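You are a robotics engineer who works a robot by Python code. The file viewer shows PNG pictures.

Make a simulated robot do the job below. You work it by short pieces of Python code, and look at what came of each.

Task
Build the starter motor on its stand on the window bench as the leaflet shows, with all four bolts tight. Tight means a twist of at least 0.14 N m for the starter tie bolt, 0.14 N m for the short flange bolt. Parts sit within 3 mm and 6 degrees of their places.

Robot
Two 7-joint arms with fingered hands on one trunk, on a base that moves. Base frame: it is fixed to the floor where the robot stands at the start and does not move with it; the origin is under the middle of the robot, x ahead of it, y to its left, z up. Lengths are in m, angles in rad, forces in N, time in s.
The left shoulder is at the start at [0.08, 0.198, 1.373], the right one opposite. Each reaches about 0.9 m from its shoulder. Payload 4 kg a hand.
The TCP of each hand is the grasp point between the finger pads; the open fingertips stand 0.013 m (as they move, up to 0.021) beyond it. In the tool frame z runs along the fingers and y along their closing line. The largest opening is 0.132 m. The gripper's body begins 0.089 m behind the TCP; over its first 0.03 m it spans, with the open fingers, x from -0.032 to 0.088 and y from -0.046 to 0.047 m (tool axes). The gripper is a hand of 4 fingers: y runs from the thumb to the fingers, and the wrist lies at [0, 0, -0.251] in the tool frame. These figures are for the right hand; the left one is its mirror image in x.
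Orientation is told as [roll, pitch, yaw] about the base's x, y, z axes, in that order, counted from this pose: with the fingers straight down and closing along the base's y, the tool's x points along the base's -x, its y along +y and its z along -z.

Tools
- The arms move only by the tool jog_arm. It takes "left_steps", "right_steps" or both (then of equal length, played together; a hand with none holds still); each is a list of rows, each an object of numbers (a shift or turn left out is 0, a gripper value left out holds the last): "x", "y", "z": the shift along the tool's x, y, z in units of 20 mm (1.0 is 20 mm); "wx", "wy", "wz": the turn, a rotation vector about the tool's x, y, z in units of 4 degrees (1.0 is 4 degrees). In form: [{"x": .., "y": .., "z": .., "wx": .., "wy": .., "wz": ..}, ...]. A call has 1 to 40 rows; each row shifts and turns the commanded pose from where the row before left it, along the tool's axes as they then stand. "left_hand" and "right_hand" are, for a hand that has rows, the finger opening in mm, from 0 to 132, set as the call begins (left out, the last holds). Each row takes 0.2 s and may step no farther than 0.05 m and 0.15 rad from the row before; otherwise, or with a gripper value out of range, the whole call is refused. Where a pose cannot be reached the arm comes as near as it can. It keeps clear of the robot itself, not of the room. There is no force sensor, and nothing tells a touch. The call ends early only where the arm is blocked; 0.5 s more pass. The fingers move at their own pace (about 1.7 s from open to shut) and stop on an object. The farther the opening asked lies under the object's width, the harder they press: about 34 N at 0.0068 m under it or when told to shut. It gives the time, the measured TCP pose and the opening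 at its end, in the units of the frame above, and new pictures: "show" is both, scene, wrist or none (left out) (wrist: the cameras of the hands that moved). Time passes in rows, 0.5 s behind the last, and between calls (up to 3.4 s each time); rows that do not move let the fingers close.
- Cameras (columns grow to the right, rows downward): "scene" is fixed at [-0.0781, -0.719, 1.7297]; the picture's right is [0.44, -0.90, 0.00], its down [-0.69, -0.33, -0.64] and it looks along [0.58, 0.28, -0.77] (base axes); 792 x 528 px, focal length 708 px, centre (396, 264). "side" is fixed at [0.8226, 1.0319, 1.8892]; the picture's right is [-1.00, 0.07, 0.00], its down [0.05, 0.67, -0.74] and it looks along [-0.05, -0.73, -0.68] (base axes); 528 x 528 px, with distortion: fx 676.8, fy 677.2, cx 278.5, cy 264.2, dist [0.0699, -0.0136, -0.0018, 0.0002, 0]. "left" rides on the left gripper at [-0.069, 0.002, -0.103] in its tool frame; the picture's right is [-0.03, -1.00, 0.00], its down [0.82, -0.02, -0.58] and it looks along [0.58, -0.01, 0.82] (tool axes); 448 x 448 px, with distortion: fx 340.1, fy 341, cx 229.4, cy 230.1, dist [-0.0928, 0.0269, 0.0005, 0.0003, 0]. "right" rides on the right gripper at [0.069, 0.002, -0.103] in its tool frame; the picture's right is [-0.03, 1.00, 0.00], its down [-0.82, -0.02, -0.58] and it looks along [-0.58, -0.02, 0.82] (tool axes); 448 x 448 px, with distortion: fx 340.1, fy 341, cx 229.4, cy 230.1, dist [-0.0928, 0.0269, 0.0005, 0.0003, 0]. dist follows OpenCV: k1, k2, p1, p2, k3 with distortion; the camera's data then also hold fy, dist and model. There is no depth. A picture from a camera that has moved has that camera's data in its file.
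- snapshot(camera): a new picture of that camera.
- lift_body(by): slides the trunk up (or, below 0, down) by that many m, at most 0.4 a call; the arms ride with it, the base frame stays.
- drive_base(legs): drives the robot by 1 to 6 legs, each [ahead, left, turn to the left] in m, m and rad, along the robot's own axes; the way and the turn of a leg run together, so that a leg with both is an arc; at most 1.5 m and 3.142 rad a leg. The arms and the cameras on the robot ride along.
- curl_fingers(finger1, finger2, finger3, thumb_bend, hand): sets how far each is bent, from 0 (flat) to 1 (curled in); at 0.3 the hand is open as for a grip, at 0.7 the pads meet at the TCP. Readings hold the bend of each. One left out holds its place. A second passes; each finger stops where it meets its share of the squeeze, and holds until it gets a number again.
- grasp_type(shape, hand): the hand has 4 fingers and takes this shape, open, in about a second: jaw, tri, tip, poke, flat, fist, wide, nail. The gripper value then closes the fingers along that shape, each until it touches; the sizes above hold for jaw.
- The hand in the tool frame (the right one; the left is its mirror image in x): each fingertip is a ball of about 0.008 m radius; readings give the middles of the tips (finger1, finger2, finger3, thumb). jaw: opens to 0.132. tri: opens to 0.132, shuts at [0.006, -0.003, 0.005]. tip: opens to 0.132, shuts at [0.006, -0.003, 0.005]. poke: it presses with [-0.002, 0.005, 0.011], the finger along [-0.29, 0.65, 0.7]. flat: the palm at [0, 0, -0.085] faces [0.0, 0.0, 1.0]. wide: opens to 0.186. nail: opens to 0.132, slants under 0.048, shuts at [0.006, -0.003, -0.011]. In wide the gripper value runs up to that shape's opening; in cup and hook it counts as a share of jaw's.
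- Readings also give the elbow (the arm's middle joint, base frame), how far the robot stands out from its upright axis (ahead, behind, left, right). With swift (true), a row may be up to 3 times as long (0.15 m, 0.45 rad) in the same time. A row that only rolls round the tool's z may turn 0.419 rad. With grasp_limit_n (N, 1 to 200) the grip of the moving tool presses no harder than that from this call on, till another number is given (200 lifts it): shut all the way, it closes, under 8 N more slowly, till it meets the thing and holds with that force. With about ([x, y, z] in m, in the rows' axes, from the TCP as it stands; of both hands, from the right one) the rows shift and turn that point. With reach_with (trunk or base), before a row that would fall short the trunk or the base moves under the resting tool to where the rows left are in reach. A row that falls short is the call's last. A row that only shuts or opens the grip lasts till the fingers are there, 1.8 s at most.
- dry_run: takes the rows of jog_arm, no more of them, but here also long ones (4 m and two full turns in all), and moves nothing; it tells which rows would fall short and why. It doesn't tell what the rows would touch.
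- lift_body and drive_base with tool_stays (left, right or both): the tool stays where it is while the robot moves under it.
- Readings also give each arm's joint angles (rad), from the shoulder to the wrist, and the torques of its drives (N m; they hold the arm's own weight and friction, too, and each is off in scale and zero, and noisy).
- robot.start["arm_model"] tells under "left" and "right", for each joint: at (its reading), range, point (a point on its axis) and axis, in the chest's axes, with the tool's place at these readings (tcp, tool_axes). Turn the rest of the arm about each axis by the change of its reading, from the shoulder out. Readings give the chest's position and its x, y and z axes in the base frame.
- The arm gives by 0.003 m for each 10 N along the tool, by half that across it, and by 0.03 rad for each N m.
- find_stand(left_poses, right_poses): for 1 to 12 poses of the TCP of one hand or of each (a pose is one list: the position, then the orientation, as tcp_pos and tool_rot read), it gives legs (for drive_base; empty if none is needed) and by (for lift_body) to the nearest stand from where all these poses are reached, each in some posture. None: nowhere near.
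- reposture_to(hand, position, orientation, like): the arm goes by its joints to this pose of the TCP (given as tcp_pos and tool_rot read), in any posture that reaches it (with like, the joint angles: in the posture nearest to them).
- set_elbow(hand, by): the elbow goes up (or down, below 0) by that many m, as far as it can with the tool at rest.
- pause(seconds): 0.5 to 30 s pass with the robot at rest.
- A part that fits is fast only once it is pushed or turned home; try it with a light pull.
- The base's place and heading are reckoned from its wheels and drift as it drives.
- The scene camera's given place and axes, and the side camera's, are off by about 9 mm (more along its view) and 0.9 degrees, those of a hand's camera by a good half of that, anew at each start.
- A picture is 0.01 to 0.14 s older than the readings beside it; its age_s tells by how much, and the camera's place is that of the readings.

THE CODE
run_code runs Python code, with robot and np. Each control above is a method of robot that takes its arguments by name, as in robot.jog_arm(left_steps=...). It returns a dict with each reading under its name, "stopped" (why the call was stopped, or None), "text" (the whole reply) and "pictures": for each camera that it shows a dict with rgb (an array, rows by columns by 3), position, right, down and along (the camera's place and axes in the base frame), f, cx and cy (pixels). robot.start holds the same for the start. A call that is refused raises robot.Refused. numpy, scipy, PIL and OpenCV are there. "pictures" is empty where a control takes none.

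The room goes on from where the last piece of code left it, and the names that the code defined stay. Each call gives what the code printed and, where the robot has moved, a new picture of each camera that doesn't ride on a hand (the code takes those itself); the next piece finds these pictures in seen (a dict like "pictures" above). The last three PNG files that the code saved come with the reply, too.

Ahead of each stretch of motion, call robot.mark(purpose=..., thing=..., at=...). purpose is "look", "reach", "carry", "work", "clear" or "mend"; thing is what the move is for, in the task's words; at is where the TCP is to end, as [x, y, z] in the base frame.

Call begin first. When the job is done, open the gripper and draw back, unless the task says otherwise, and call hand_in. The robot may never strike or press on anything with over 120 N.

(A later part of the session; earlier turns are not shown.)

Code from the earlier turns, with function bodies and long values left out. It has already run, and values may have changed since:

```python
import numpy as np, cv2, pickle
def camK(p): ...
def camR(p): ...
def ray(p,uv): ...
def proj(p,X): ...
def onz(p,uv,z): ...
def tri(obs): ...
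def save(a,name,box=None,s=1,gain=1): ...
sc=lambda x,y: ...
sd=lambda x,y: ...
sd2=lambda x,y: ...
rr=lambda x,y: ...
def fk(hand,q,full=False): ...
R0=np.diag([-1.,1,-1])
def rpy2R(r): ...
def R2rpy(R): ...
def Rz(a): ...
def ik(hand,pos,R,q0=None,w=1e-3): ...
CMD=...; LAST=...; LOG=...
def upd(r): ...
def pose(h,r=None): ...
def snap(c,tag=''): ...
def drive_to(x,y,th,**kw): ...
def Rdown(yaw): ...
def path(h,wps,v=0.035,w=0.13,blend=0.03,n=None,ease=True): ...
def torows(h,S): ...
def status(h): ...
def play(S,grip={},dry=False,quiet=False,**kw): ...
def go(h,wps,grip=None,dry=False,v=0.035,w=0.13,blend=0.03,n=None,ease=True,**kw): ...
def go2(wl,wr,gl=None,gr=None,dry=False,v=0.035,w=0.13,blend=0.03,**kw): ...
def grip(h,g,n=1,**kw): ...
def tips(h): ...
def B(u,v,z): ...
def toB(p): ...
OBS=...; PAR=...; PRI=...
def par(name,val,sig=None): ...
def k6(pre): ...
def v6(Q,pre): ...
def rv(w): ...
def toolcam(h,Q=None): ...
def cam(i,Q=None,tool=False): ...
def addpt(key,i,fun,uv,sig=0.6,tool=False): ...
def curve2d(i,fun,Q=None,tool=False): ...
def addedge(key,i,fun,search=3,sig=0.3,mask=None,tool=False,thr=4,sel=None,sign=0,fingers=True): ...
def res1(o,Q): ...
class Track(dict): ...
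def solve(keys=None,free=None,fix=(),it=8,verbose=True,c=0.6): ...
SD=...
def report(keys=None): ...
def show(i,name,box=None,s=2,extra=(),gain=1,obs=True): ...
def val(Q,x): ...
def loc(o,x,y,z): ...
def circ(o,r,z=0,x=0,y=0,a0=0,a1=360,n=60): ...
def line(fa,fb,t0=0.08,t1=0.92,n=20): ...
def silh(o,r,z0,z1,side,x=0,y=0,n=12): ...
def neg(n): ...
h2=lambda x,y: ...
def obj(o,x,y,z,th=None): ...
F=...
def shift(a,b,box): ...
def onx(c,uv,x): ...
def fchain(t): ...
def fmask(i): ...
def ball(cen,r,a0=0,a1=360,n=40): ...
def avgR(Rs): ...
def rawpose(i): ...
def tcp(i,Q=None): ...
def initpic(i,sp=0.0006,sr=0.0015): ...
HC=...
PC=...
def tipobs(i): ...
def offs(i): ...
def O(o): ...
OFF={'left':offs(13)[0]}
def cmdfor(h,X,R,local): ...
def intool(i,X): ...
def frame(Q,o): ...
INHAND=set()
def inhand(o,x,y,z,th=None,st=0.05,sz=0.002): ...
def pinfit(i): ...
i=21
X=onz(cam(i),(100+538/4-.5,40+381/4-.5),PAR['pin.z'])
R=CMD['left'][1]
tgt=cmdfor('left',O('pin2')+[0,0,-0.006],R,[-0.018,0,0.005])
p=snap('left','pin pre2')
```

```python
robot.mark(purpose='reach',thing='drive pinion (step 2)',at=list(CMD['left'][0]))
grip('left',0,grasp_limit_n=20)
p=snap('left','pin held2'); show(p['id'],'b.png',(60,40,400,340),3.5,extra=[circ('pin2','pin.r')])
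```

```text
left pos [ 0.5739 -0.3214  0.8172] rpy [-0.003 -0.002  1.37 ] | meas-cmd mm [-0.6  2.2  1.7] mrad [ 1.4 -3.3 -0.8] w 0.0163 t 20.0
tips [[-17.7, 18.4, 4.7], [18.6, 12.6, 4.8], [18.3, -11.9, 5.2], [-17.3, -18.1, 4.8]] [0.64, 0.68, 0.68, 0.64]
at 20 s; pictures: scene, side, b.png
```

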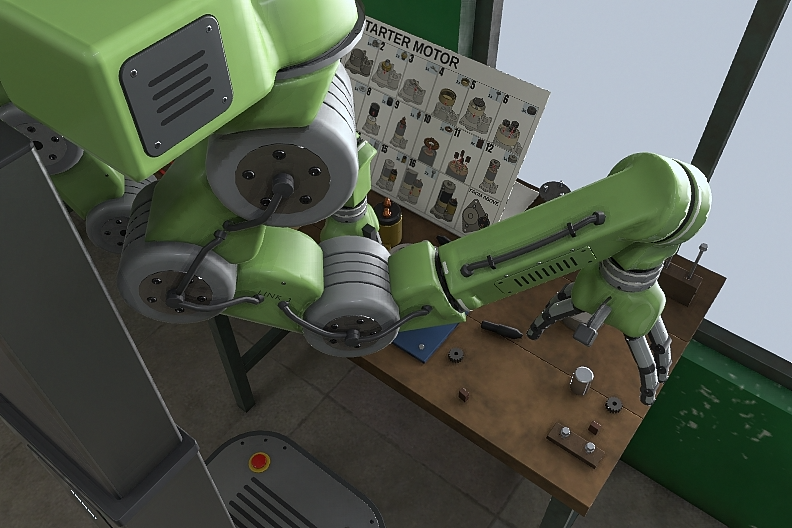

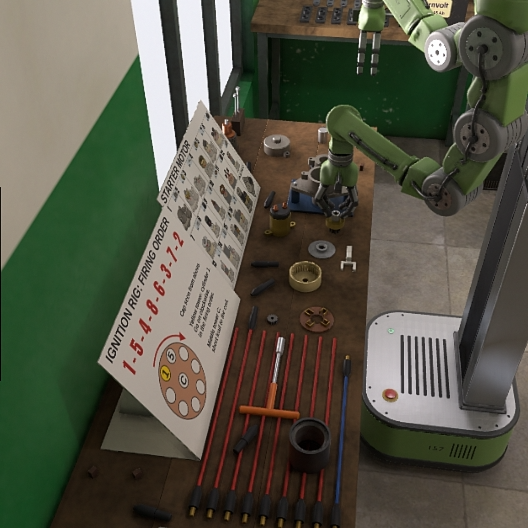

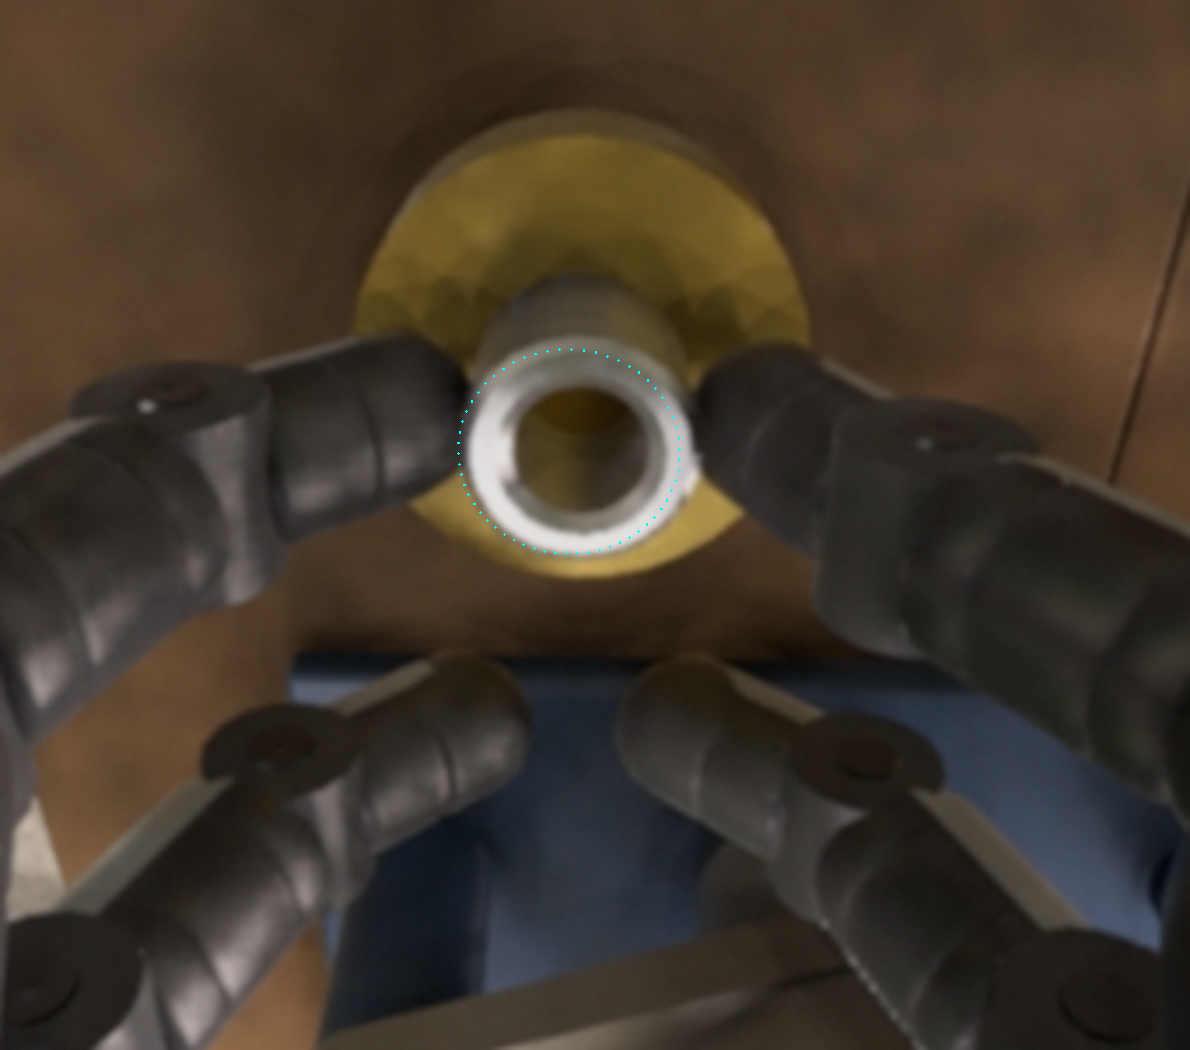

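```python
robot.mark(purpose='carry',thing='drive pinion (step 2)',at=list(O('H')))
go('left',[(CMD['left'][0]+[0,0,0.025],None)],v=0.008); tips('left')
p=snap('left','pin lifted2'); i=p['id']
inhand('hp',-0.0185,-0.0005,-0.001)
def pinfit(i):
    for s in (5,3,2):
        addedge('hR',i,circ('hp','pin.R','pin.z1',n=70),search=s,tool=True)
        addedge('hr',i,circ('hp','pin.r',n=40),search=min(s,3),tool=True,fingers=False)
        solve([('hR',i),('hr',i)],free=['hp'],verbose=s==2)
    report([('hR',i),('hr',i)])
pinfit(i); show(i,'a.png',(60,40,400,340),3.5)
```

```text
left pos [ 0.5729 -0.321   0.8407] rpy [-0.005 -0.002  1.369] | meas-cmd mm [-1.6  2.6  0.2] mrad [ 1.  -5.3 -1.8] w 0.0132 t 21.5
tips [[-17.7, 14.9, 4.6], [18.8, 4.9, 4.3], [18.2, -5.1, 3.1], [-18.3, -15.1, 4.2]] [0.66, 0.72, 0.72, 0.64] tip
hp.tx=-0.01(3.38) hp.ty=-0.02(2.40) hp.x=-17.65(0.07) hp.y=-0.32(0.05) hp.z=2.42(0.15)
hR@24:0.13/44 hr@24:0.24/31
at 21 s; pictures: scene, side, a.png
```

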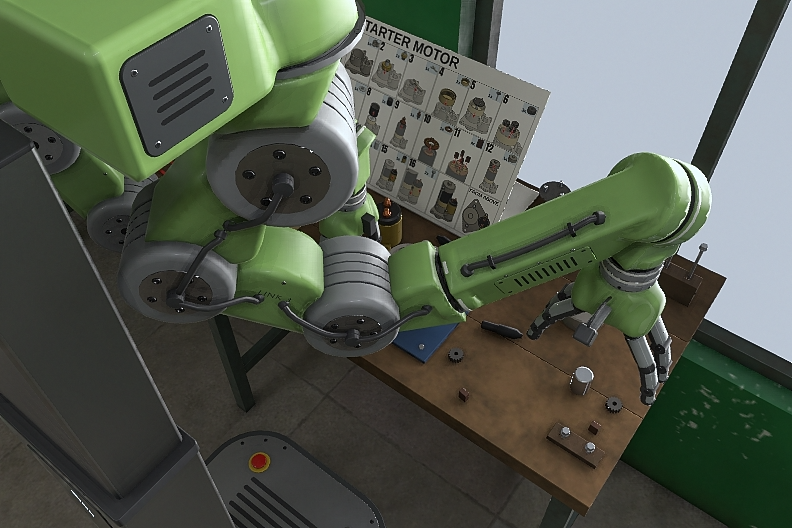

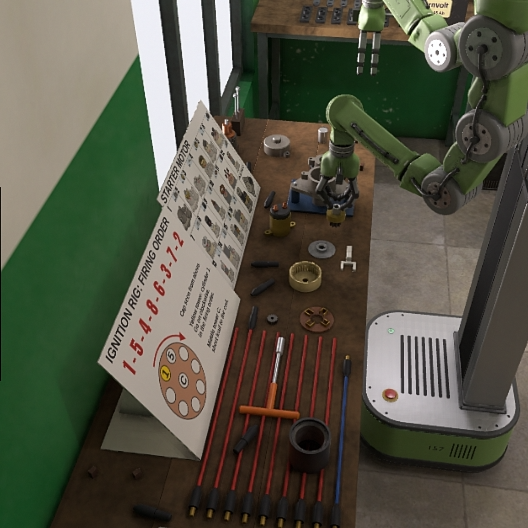

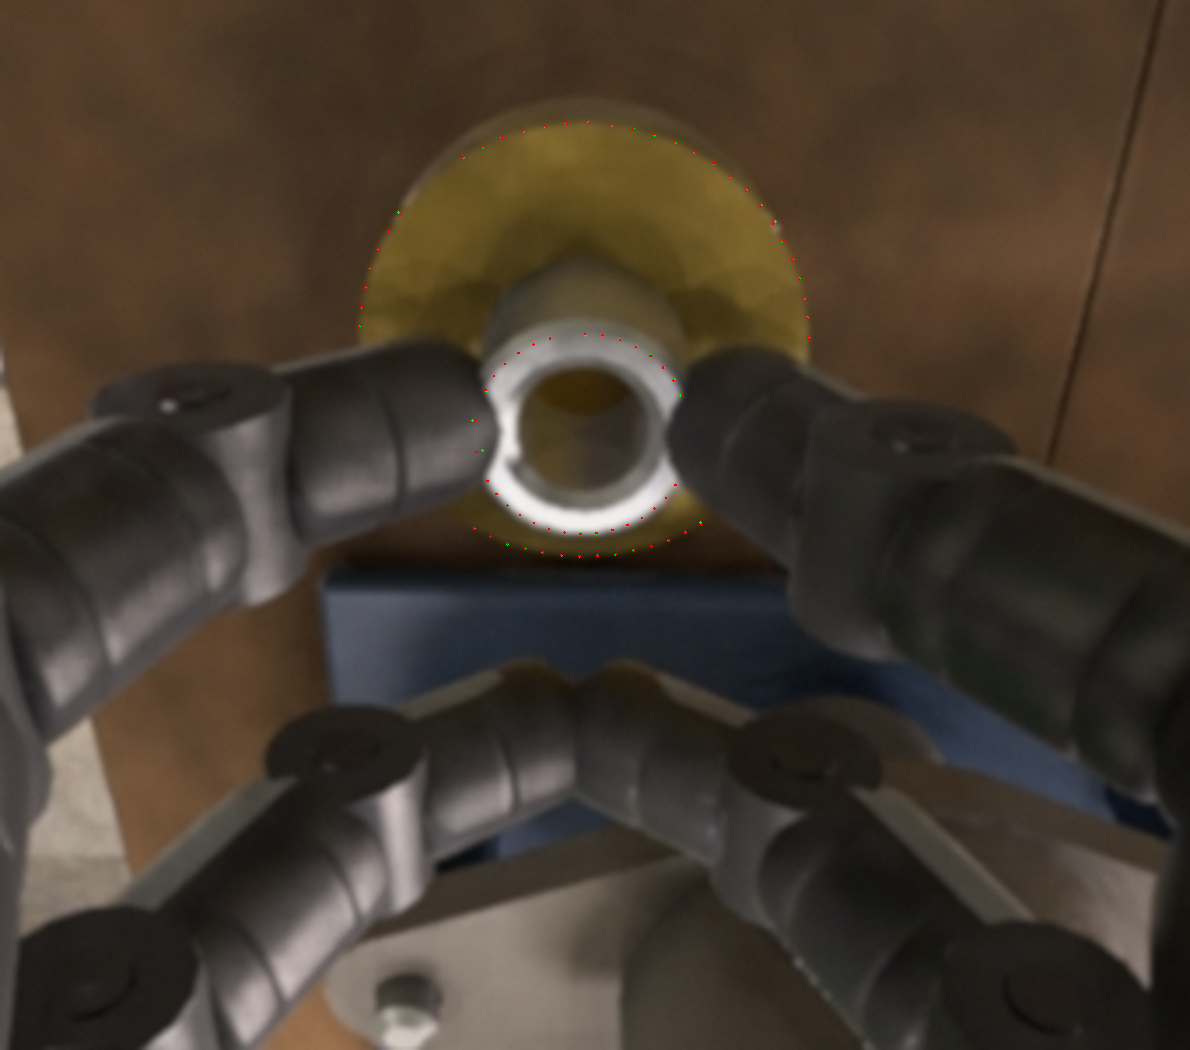

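```python
p=snap('left','pin lifted3'); i=p['id']; pinfit(i)
print(p['position'],LOG[i-1]['position'])
```

```text
hp.tx=-0.15(3.44) hp.ty=-0.27(2.41) hp.x=-17.65(0.07) hp.y=-0.32(0.05) hp.z=2.40(0.15)
hR@25:0.18/44 hr@25:0.26/32
[ 0.585  -0.254   0.9452] [ 0.585  -0.254   0.9452]
at 21 s; pictures: none, as the robot has not moved
```

```python
R=CMD['left'][1]; OFF['left']=np.array([-0.0018,0.0017,0.0012])
loc_=O('hp'); T=lambda z: cmdfor('left',O('H')+[0,0,z],R,loc_)
a=CMD['left'][0].copy(); top=T(0.075); a[2]=top[2]
go('left',[(a,None),(top,None),(T(0.048),None)],v=0.018,blend=0.012); tips('left')
p=snap('left','pin hover'); i=p['id']; initpic(i); pinfit(i)
show(i,'a.png',None,3,extra=list(HC.values()))
```

```text
left pos [ 0.5968 -0.4297  0.9122] rpy [ 0.001 -0.005  1.371] | meas-cmd mm [-1.9  0.5  1. ] mrad [ 5.1 -0.   0.2] w 0.0131 t 25.1
tips [[-17.7, 14.9, 4.6], [18.8, 4.9, 4.3], [18.2, -5.1, 3.1], [-18.3, -15.1, 4.2]] [0.66, 0.72, 0.72, 0.64] tip
hp.tx=-1.13(3.58) hp.ty=4.55(2.58) hp.x=-17.65(0.07) hp.y=-0.42(0.06) hp.z=2.57(0.16)
hR@26:0.37/36 hr@26:0.29/30
at 25 s; pictures: scene, side, a.png
```

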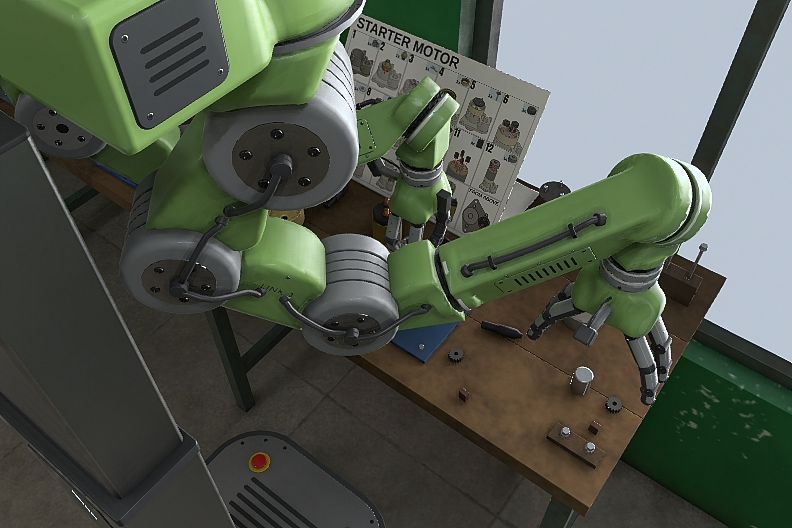

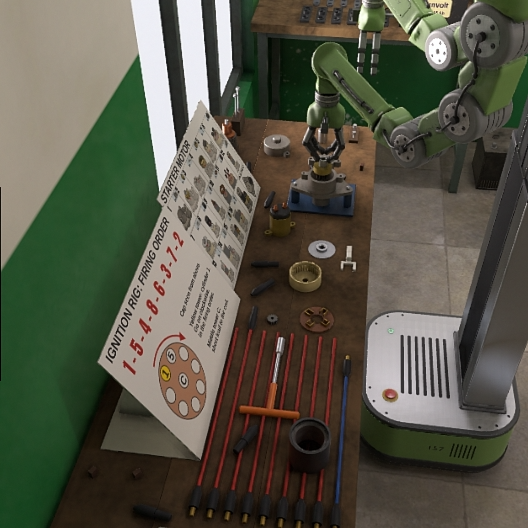

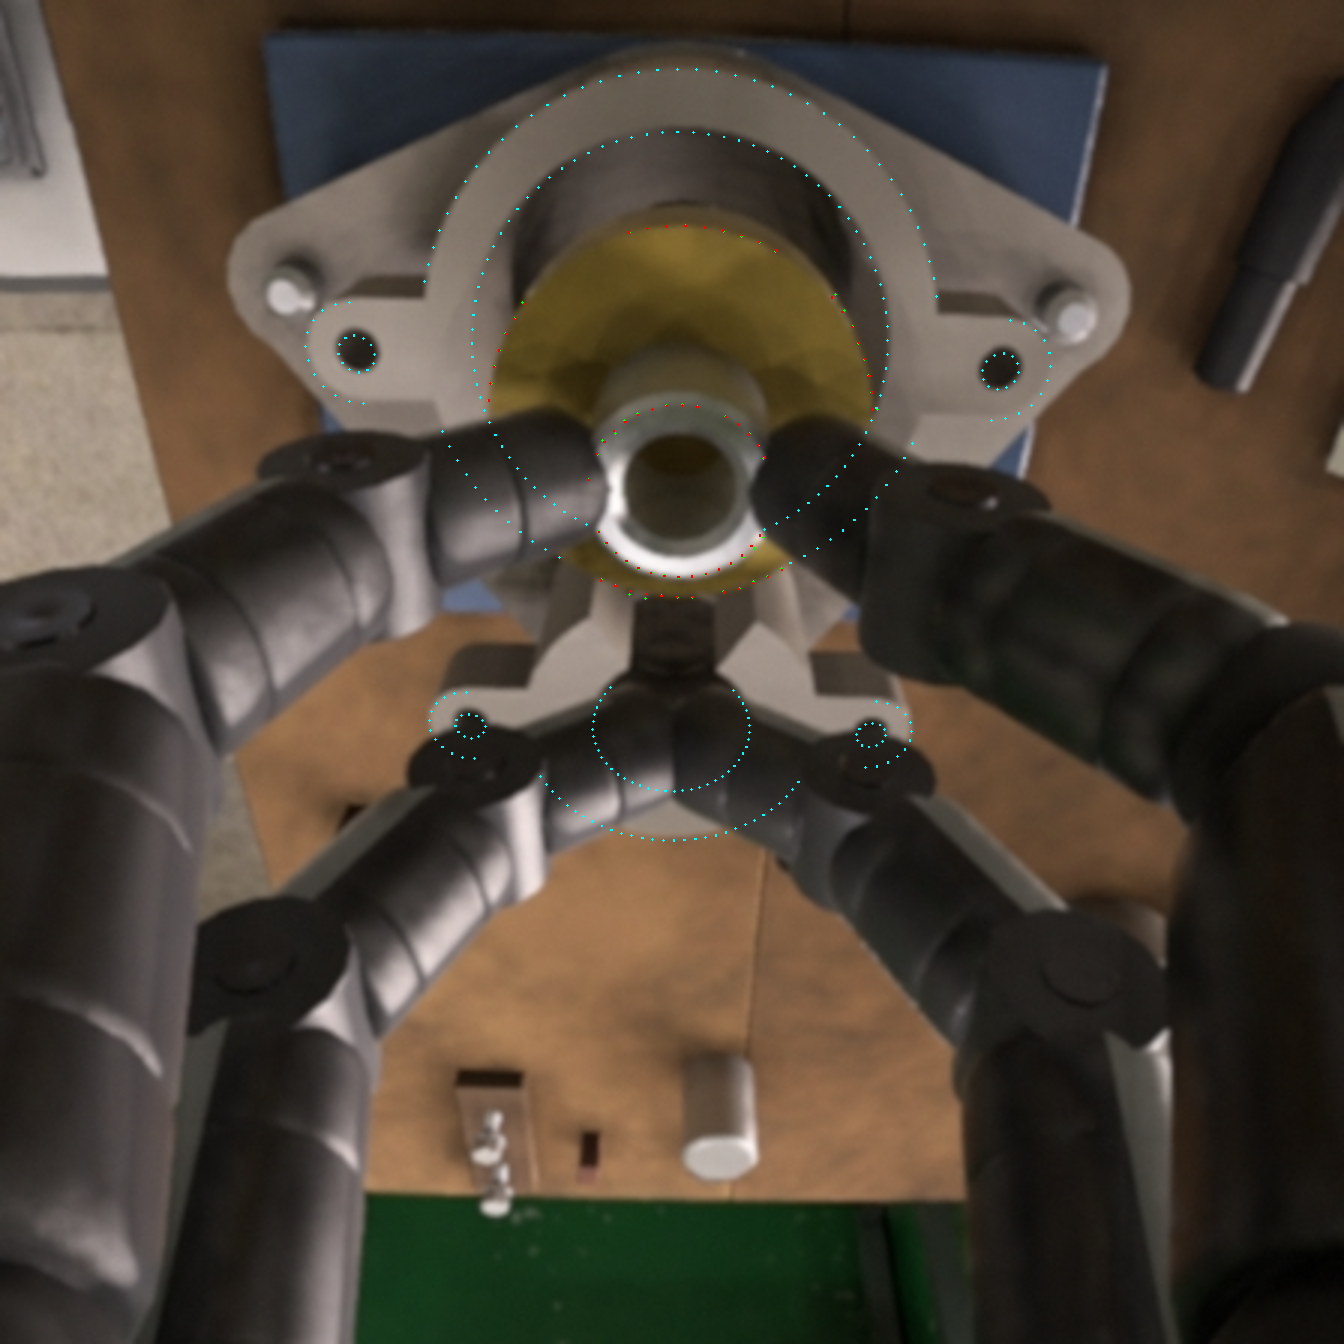

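```python
def hfit(i,keys=None,srch=(3,2),free=None,verbose=False):
    initpic(i)
    for s in srch:
        for k in (keys or HC): addedge(k,i,HC[k],search=s)
        solve([k for k in OBS if k[1]==i and not OBS[k]['tool']],free=free or ['p%d'%i],verbose=verbose)
    report([k for k in OBS if k[1]==i and not OBS[k]['tool']])
    print('pic corr',v6(PAR,'p%d'%i)*1000,'off',offs(i)[0]*1000,offs(i)[1]*1000)
hfit(i,['r1a','hF','hN','eF','eN'])
def inworld(i,o,local=(0,0,0)):
    tp,tR=tcp(i); p,R=frame(PAR,o); return tp+tR@(p+R@np.array(local))
top=inworld(i,'hp'); bot=inworld(i,'hp',(0,0,-0.058)); print('top',toB(top)*1000,'bottom',toB(bot)*1000)
mid=inworld(i,'hp',(0,0,-0.04)); d=O('H')-mid; d[2]=PAR['H.z']+0.011-top[2]
c=CMD['left'][0]
go('left',[(c+d*[1,1,0.2],None),(c+d,None)],v=0.008); tips('left')
p=snap('left','pin low'); show(p['id'],'a.png',None,2,extra=list(HC.values()))
robot.mark(purpose='clear',thing='drive pinion (step 2)',at=list(c+d+[0,0,0.04]))
grip('left',34)
p=snap('left','pin let go'); show(p['id'],'b.png',None,2.5,extra=[circ('H','pin.r',-0.0043),circ('H','pin.R',-0.025)])
```

```text
r1a@26:0.19/40 hF@26:1.16/12 hN@26:1.12/12 eF@26:0.39/9 eN@26:0.15/12
pic corr [-0.0317 -0.162   1.1436  0.1845 -0.011   1.2329] off [-1.7768  0.6915  2.0307] [ 5.5073 -0.1614  0.6606]
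top [  0.7531  -1.1601 910.7265] bottom [  0.6333  -1.1094 852.7267]
left pos [ 0.5975 -0.4301  0.8738] rpy [ 0.001 -0.005  1.371] | meas-cmd mm [-1.2 -0.8  0.4] mrad [ 5.1 -0.   0.2] w 0.0131 t 26.8
tips [[-17.7, 14.9, 4.6], [18.8, 4.9, 4.3], [18.2, -5.1, 3.1], [-18.3, -15.1, 4.2]] [0.66, 0.72, 0.72, 0.64] tip
left pos [ 0.5977 -0.43    0.8734] rpy [ 0.    -0.005  1.37 ] | meas-cmd mm [-1.  -0.7 -0. ] mrad [ 4.9 -1.  -0.8] w 0.0351 t 28.3
tips [[-18.2, 24.4, 5.1], [18.3, 27.2, 6.3], [18.2, -24.3, 5.1], [-17.9, -25.6, 5.1]] [0.6, 0.58, 0.6, 0.59]
at 28 s; pictures: scene, side, a.png, b.png
```

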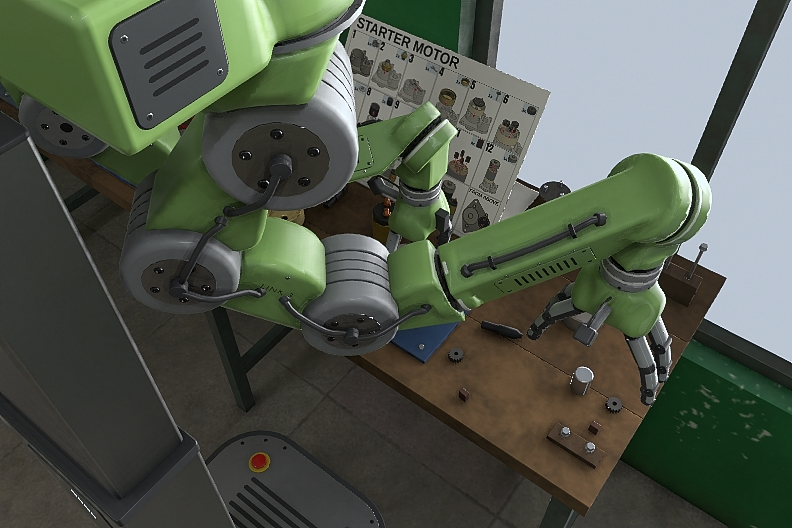

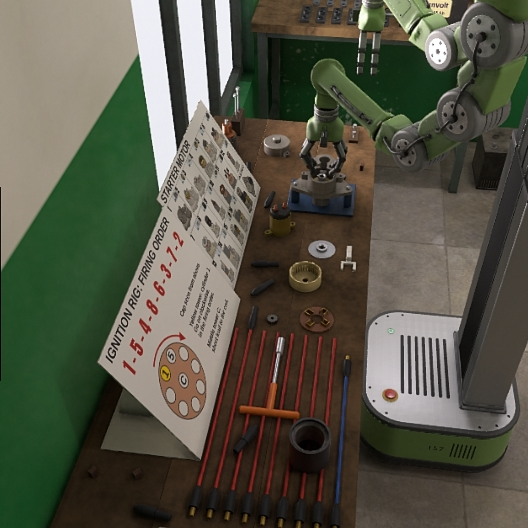

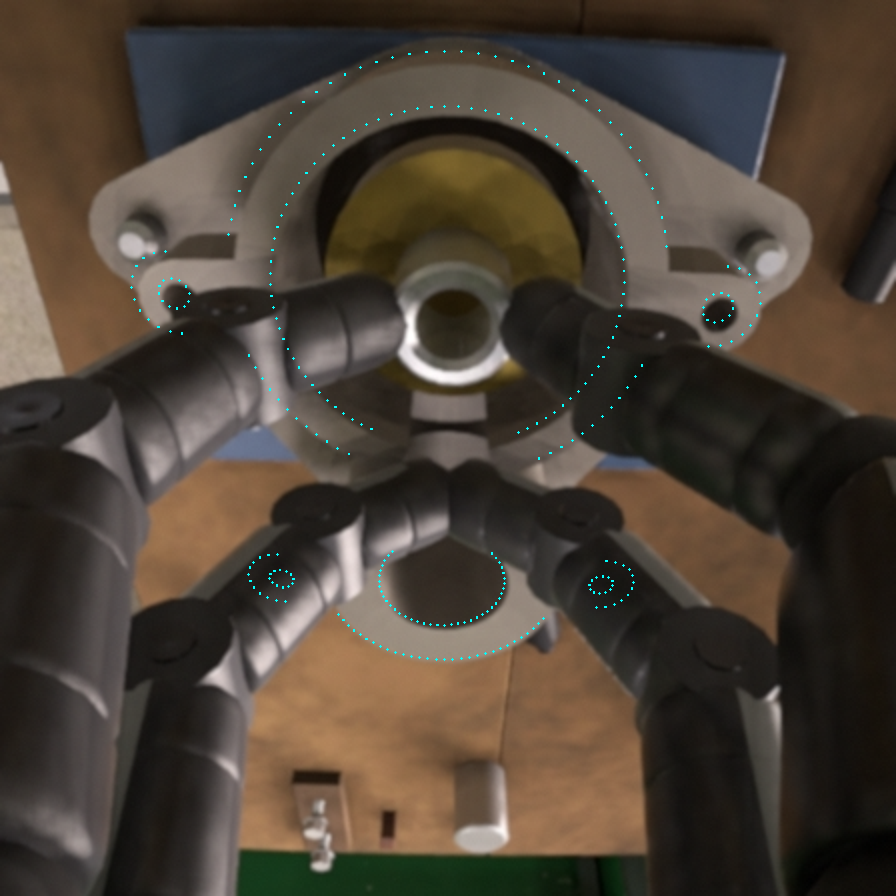

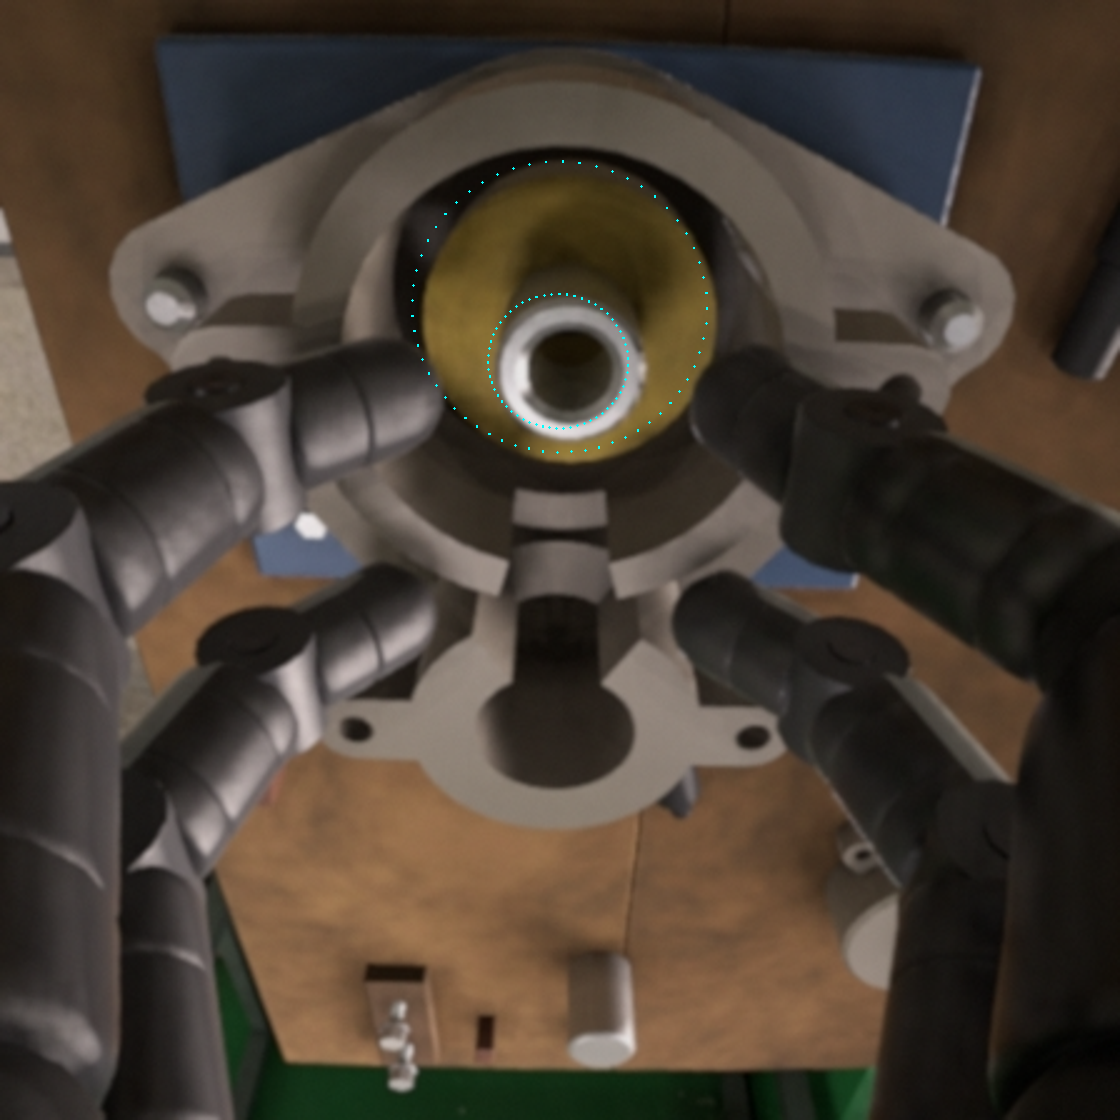

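```python
HC['pL']=line(F['cNL'],F['cFL'],n=30)
hfit(27,['r1a','r2','r3','r4','hF'],srch=(8,4,2)); hfit(28,['r1a','r1b','r1c','r2','r3','r4','sF','sN'],srch=(8,4,2))
obj('pin3',PAR['H.x'],PAR['H.y'],PAR['H.z']-0.0043)
for s in (4,2):
    addedge('pR',28,circ('pin3','pin.R','pin.z1',n=60),search=s); addedge('pr',28,circ('pin3','pin.r',n=40),search=s)
    solve([('pR',28),('pr',28)],free=['pin3'],verbose=False)
WK=lambda:[k for k in OBS if not OBS[k]['tool'] or k[0].startswith('tip')]
for i in (26,27,28): tipobs(i) if i==28 else None
def gsolve(**kw):
    n=solve(WK(),verbose=False,**kw); import re
    print(' '.join('%s=%.2f(%.2f)'%(x,PAR[x]*1000,SD[x]*1000) for x in n if not re.match(r'p\d+_',x)))
gsolve(); report([k for k in OBS if k[1]>=26])
for i in (10,12,13,17,21,26,27,28): print(i,v6(PAR,'p%d'%i)*1000,offs(i)[0]*1000)
print((O('pin3')-O('H'))*1000)
show(28,'a.png',(40,0,420,340),3.5)
```

```text
r1a@27:0.34/36 r2@27:1.43/51 r3@27:0.33/28 r4@27:0.51/24
pic corr [-0.4309  1.8417  0.3849 -0.3337 -0.3886 -0.4432] off [-1.4953  0.7872  1.3708] [ 5.1178 -1.0599 -0.5998]
r1a@28:0.34/33 r1b@28:0.38/5 r2@28:1.20/56 r3@28:0.26/30 r4@28:0.58/36 sN@28:0.20/5
pic corr [-0.5645  1.7905  0.5181  0.7176 -0.3411 -0.1776] off [-1.4111  0.8495  1.1428] [ 6.3316 -1.8693 -1.1074]
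H.a=47.99(0.06) H.b=36.96(0.05) H.d=-68.00(0.08) H.fa=69.95(0.30) H.fz=-36.18(0.46) H.pu=89.64(0.31) H.pv0=38.38(0.47) H.pv1=-100.92(0.91) H.pz=-96.73(1.00) H.r1=38.06(0.05) H.r2=30.79(0.04) H.r3=27.05(0.06) H.r4=14.63(0.04) H.re=7.50(0.03) H.rh=2.89(0.02) H.rn=15.36(0.14) H.th=-203.04(2.16) H.x=600.90(0.25) H.y=-411.76(0.27) H.z=862.26(0.40) H.zf=-39.95(0.25) cv.R=34.35(0.08) cv.x=618.48(0.42) cv.y=-230.26(0.37) cv.z=762.69(0.51) left_0=7.24(0.20) left_1=-0.75(0.22) left_2=2.39(0.44) left_3=3.11(0.89) left_4=-10.62(0.93) left_5=-2.75(2.09) pb.x=653.50(0.90) pb.y=-504.39(1.49) pb.z=770.30(2.59) pin.R=24.13(0.06) pin.r=10.07(0.03) pin.x=572.23(0.30) pin.y=-303.73(0.30) pin.z=818.52(0.39) pin.z1=-20.37(0.16) pin.z2=-35.74(0.31) pin2.x=576.49(0.34) pin2.y=-304.49(0.34) pin2.z=818.40(0.19) pin3.x=601.75(0.26) pin3.y=-412.04(0.28) pin3.z=858.38(0.42) se.x=684.01(0.47) se.y=-329.86(0.51) se.z=768.21(1.19) tipr=7.73(0.07) tips=-0.04(0.26)
hR@26:0.34/36 hr@26:0.60/30 r1a@26:0.17/40 hF@26:0.63/12 hN@26:0.59/12 eF@26:0.27/9 eN@26:0.18/12 r1a@27:0.25/36 r2@27:0.34/51 r3@27:0.11/28 r4@27:0.14/24 r1a@28:0.23/33 r1b@28:0.13/5 r2@28:0.25/56 r3@28:0.14/30 r4@28:0.23/36 sN@28:0.04/5 pR@28:0.21/40 pr@28:0.16/38 tip0@28:0.86/24 tip1@28:1.18/23 tip2@28:0.75/24 tip3@28:1.57/24
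10 [ 0.2249 -0.7105  0.0895 -0.1505 -0.0216 -1.2861] [-1.3768 -0.186   0.3789]
12 [ 0.4101 -0.8693 -0.5205 -0.34    0.4796  0.5616] [-1.5756  0.7765  1.0088]
13 [-0.0736 -0.4785 -0.3929 -0.7578  0.5068  0.4438] [-1.9925  0.7969  1.0469]
17 [-0.3594  0.2461  0.2783  0.9828  0.3603  0.0977] [-2.5844  0.6397  0.9336]
21 [ 0.171   0.4558 -0.2837  0.4277 -0.1442  0.1976] [-1.557   1.3829  1.7391]
26 [ 0.1148 -0.8922  0.6047 -0.1223 -0.0469  0.6347] [-1.6303 -0.0387  1.4918]
27 [-0.207   1.143   0.1745 -0.3345 -0.2426  0.0063] [-1.2714  0.0886  1.1604]
28 [-0.2809  1.1055  0.2329  0.2858 -0.033   0.3035] [-1.1275  0.1646  0.8576]
[ 0.855  -0.2812 -3.8833]
at 28 s; pictures: a.png
```

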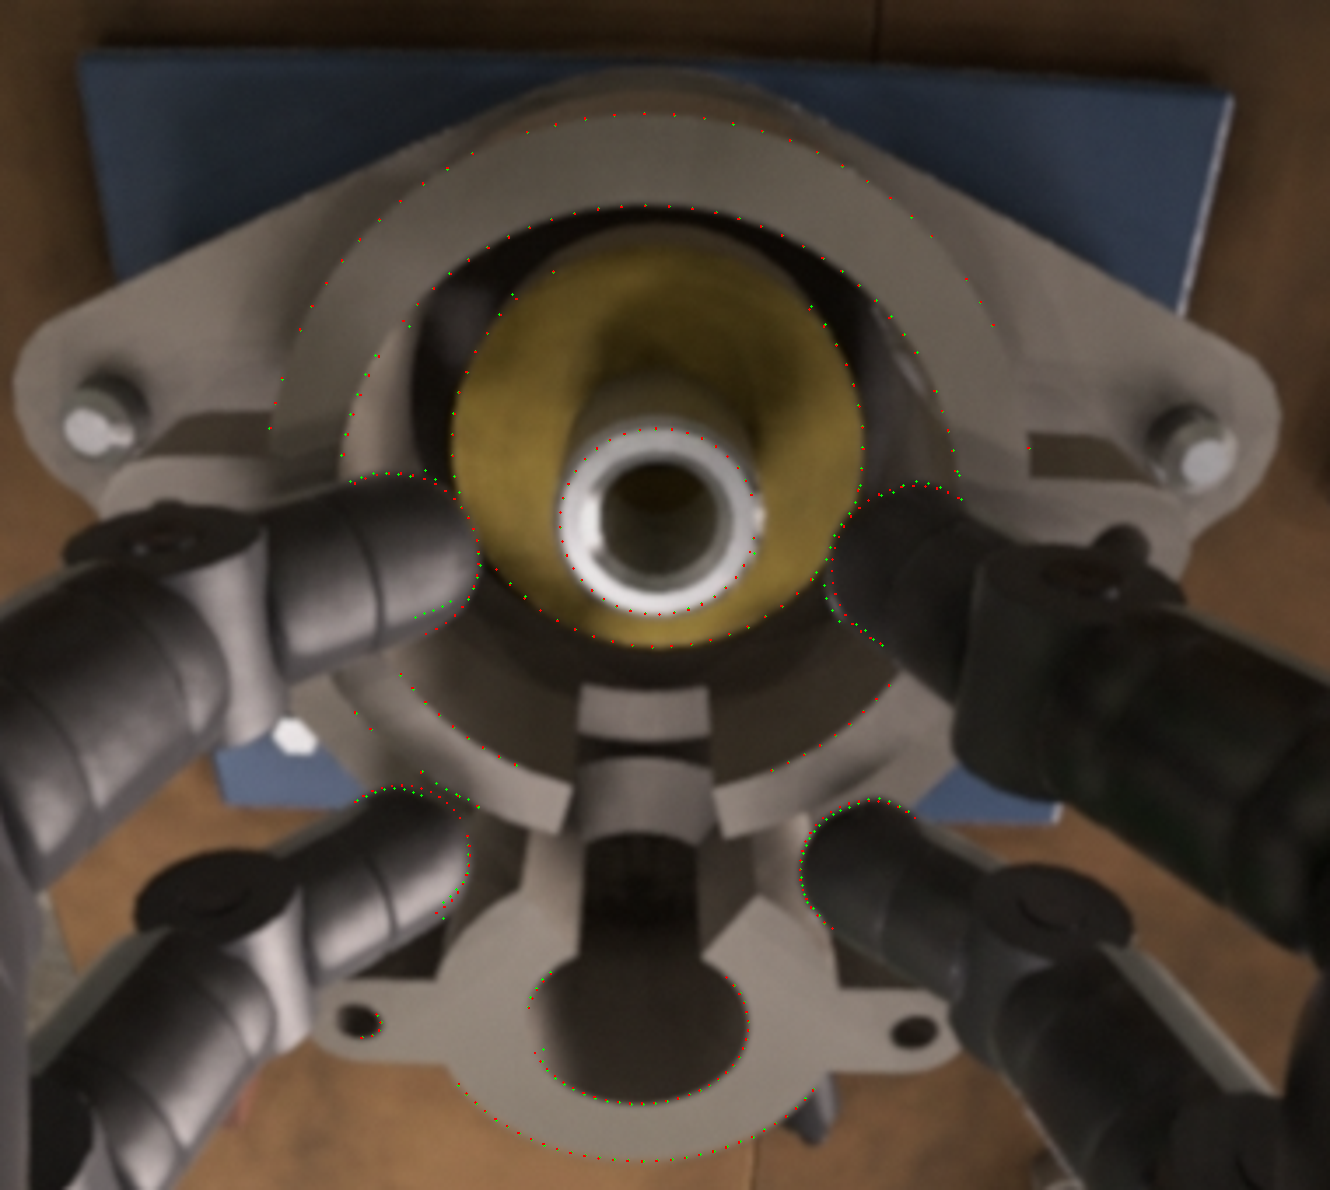

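```python
C0=np.array([PAR['H.x'],PAR['H.y'],0]); TH=PAR['H.th']; OFF['left']=np.array([-0.0014,0.0004,0.0011])
print(toB(onz(cam(10),h2(220,482),0.775)))
robot.mark(purpose='reach',thing='fork lever (step 3)',at=list(B(-0.085,0.215,0.78)))
c=CMD['left'][0]
go('left',[(c+[0,0,0.035],None),(B(-0.06,0.12,0.905),None),(B(-0.083,0.185,0.85),None)],grip=30,v=0.03)
p=snap('left','fork view'); i=p['id']; initpic(i)
save(p['rgb'],'a.png',None,3); save(LOG[2]['rgb'],'b.png',(330,0,448,70),10); save(LOG[12]['rgb'],'c.png',(0,60,100,160),10)
```

```text
[-0.0824  0.2085  0.775 ]
left pos [ 0.5537 -0.2129  0.8505] rpy [0.002 0.    1.368] | meas-cmd mm [-3.2  0.9  0.5] mrad [ 0.4  2.  -2.8] w 0.0301 t 31.2
at 31 s; pictures: scene, side, a.png, b.png, c.png
```

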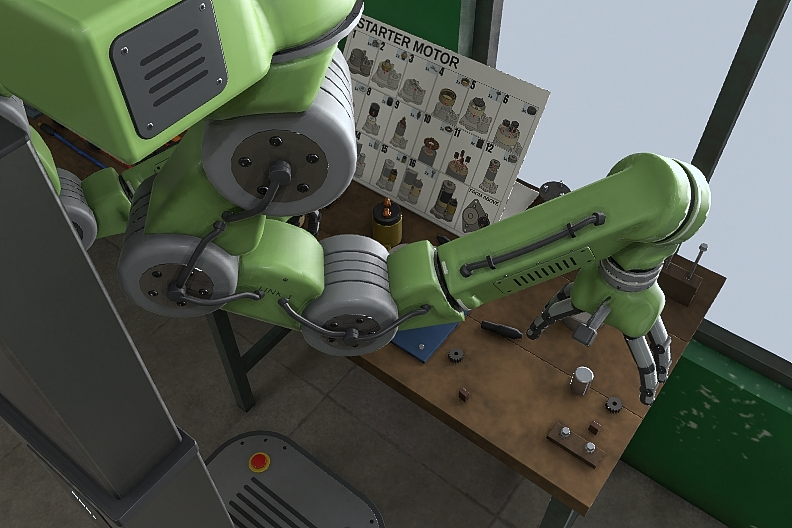

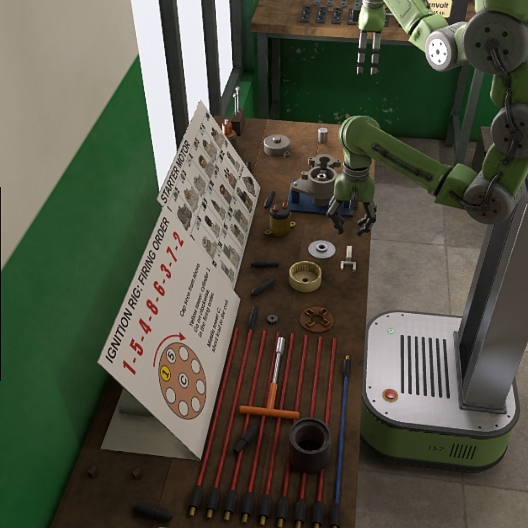

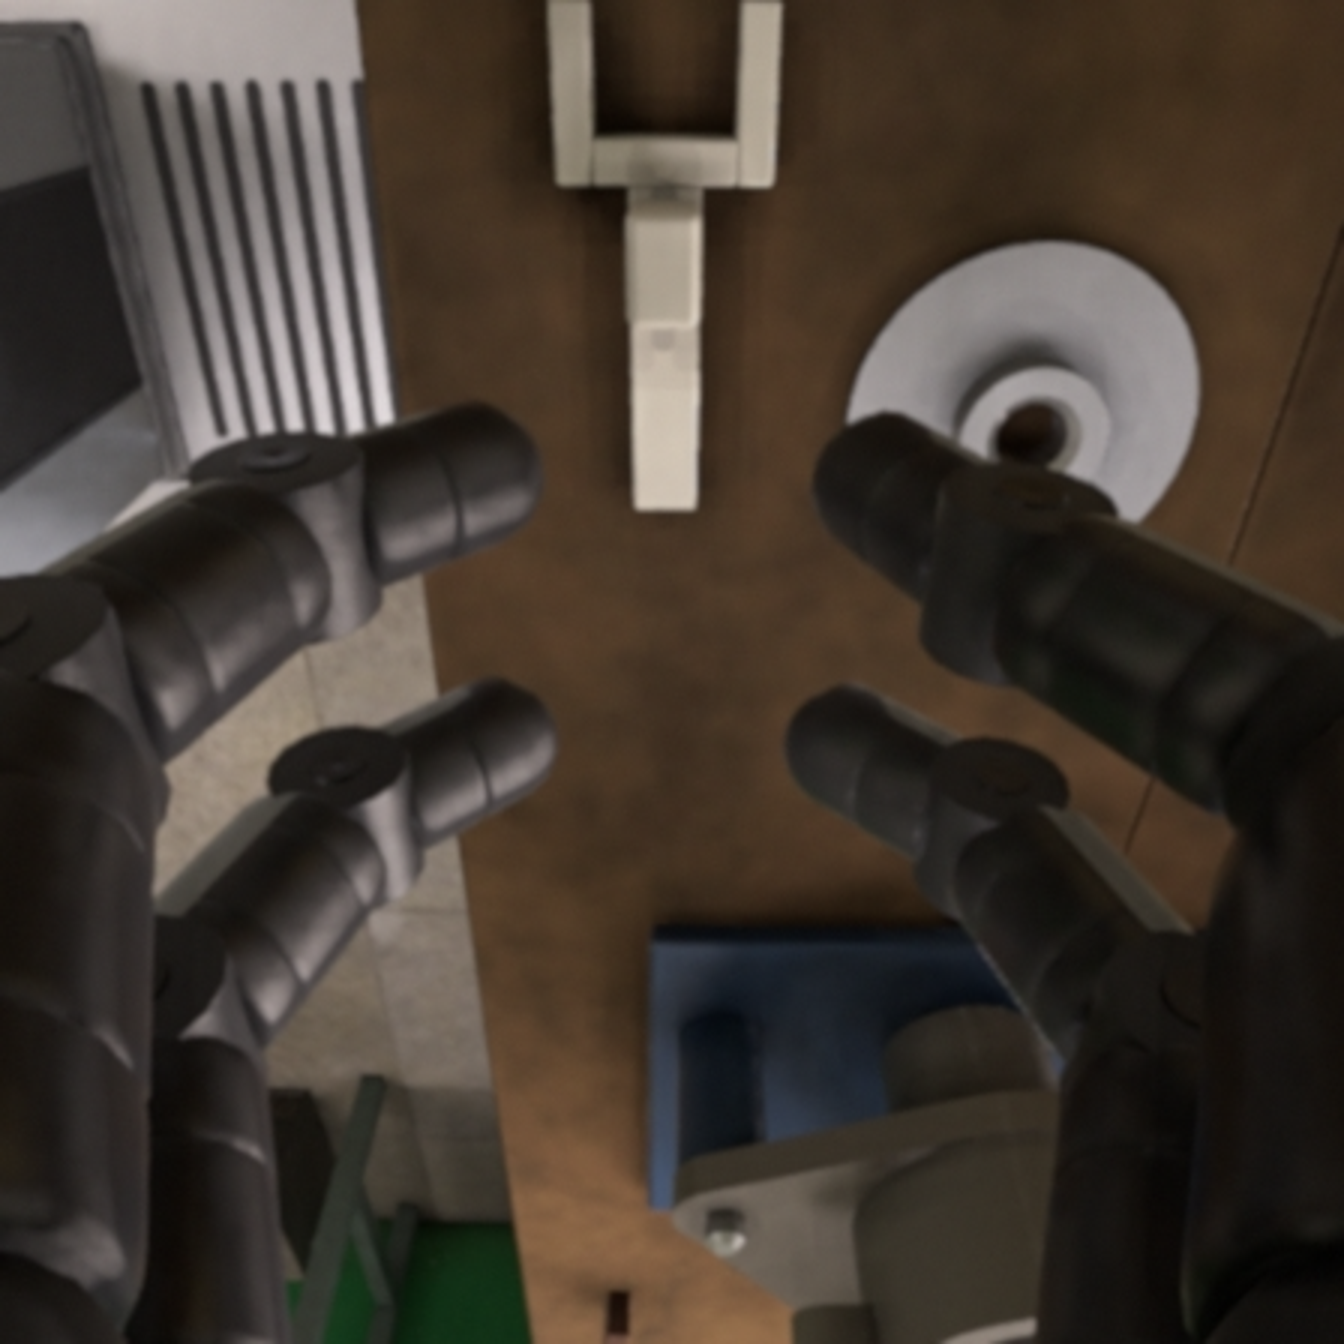

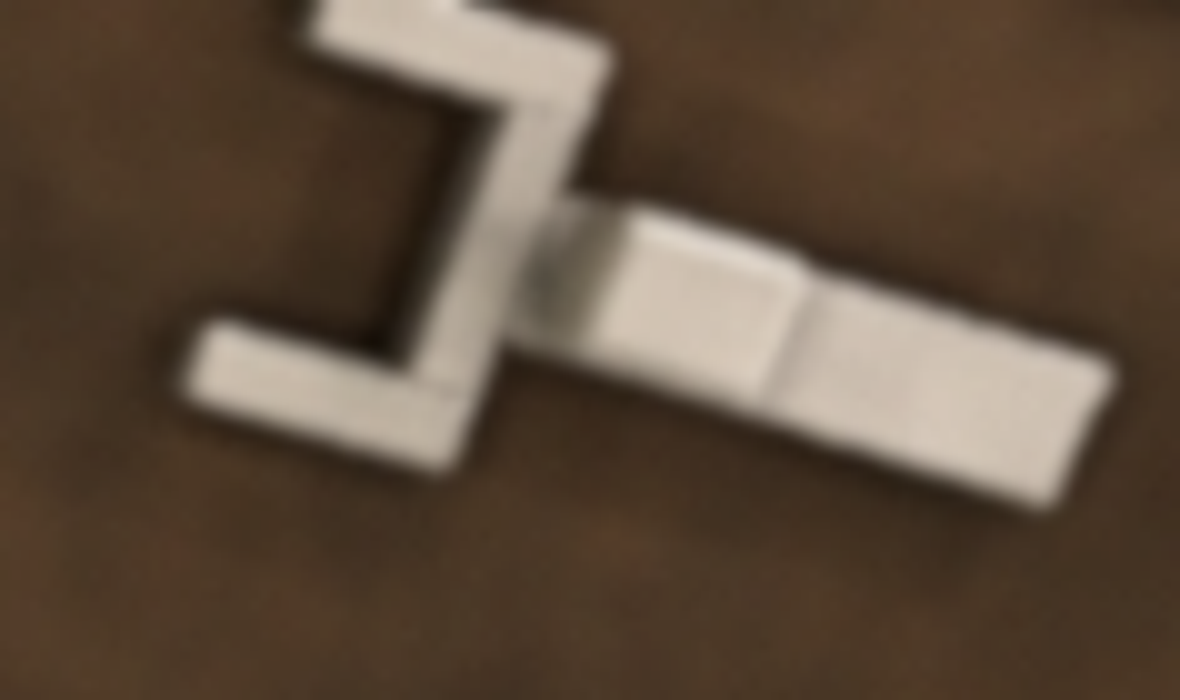

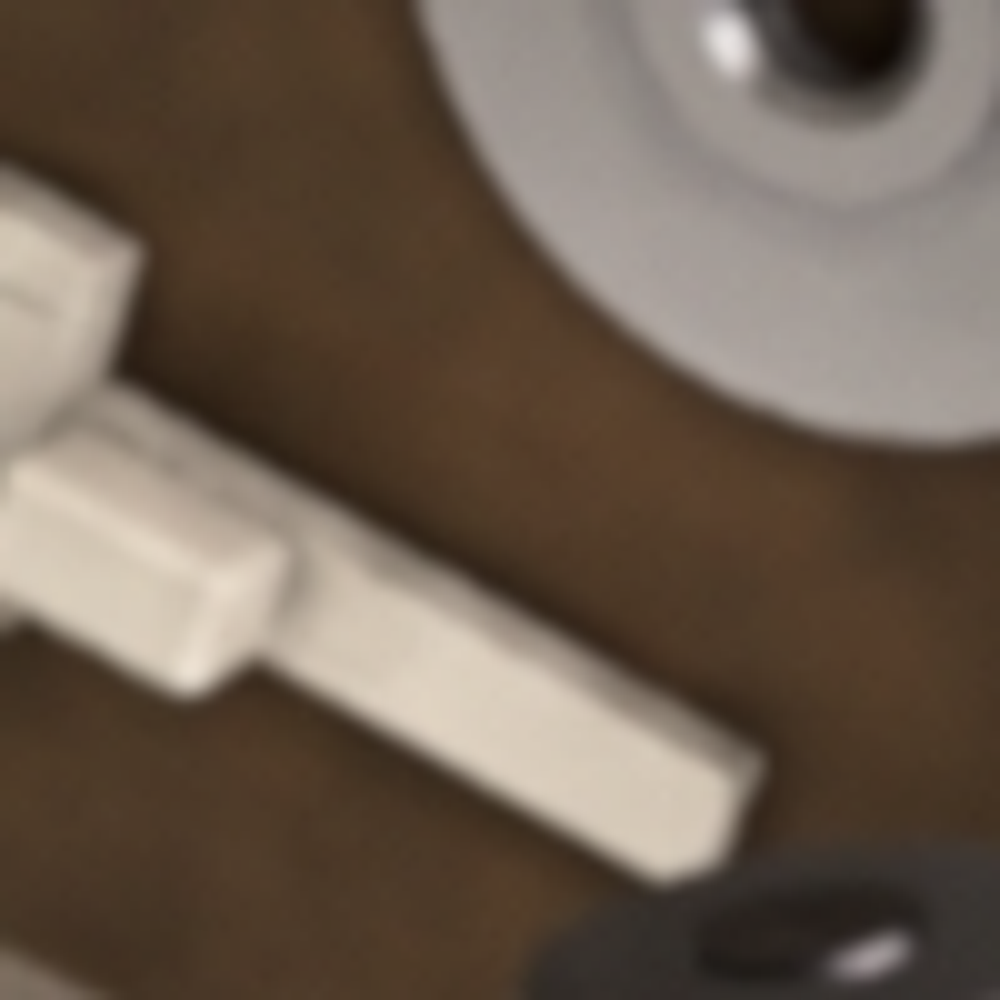

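```python
ZT=0.7603
# linear-light edges
src=open('lib5.py').read()
a=src.index('def addedge'); b=src.index('def res1')
exec(src[a:b].replace("im=LOG[i]['rgb'].astype(float);","im=255*(LOG[i]['rgb']/255.)**GAM; im=im*(LOG[i]['rgb'].mean()/im.mean());"))
GAM=1.0
for GAM in (1.0,1.5,2.2):
    out=[]
    for i,k in ((10,'hF'),(13,'hN'),(26,'hF'),(26,'hN'),(10,'r4'),(27,'r4')):
        addedge('tmp',i,HC[k],search=2); r=res1(OBS['tmp',i],PAR); out.append(r.mean()); OBS.pop(('tmp',i))
    print(GAM,np.round(out,2))
GAM=1.0
i=29; f3=lambda x,y:((x+.5)/3-.5,(y+.5)/3-.5)
for nm,uv,z in [('end',(634,511),.006),('end',(697,511),.006),('cross',(556,186),.006),('cross',(777,186),.006),('inner',(594,138),.006),('inner',(739,136),.006),('blk',(627,322),.02),('blk',(699,324),.02)]:
    print(nm,toB(onz(cam(i),f3(*uv),ZT+z))*1000)
save(LOG[10]['rgb'],'a.png',(70,215,160,262),14); save(LOG[29]['rgb'],'b.png',(170,0,275,180),7,gain=1.2)
```

```text
1.0 [-0.13 -0.03  0.46  0.44 -0.28  0.08]
1.5 [ 0.09  0.25  0.69  0.67 -0.07  0.23]
2.2 [0.34 0.52 0.94 0.92 0.15 0.32]
end [-94.4209 163.0691 766.3   ]
end [-82.0219 163.3986 766.3   ]
cross [-107.4911  222.1092  766.3   ]
cross [-70.5735 223.0643 766.3   ]
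inner [-101.0081  229.6092  766.3   ]
inner [-77.3202 230.5215 766.3   ]
blk [-94.9433 203.3912 780.3   ]
blk [-83.089  203.3715 780.3   ]
at 31 s; pictures: a.png, b.png
```

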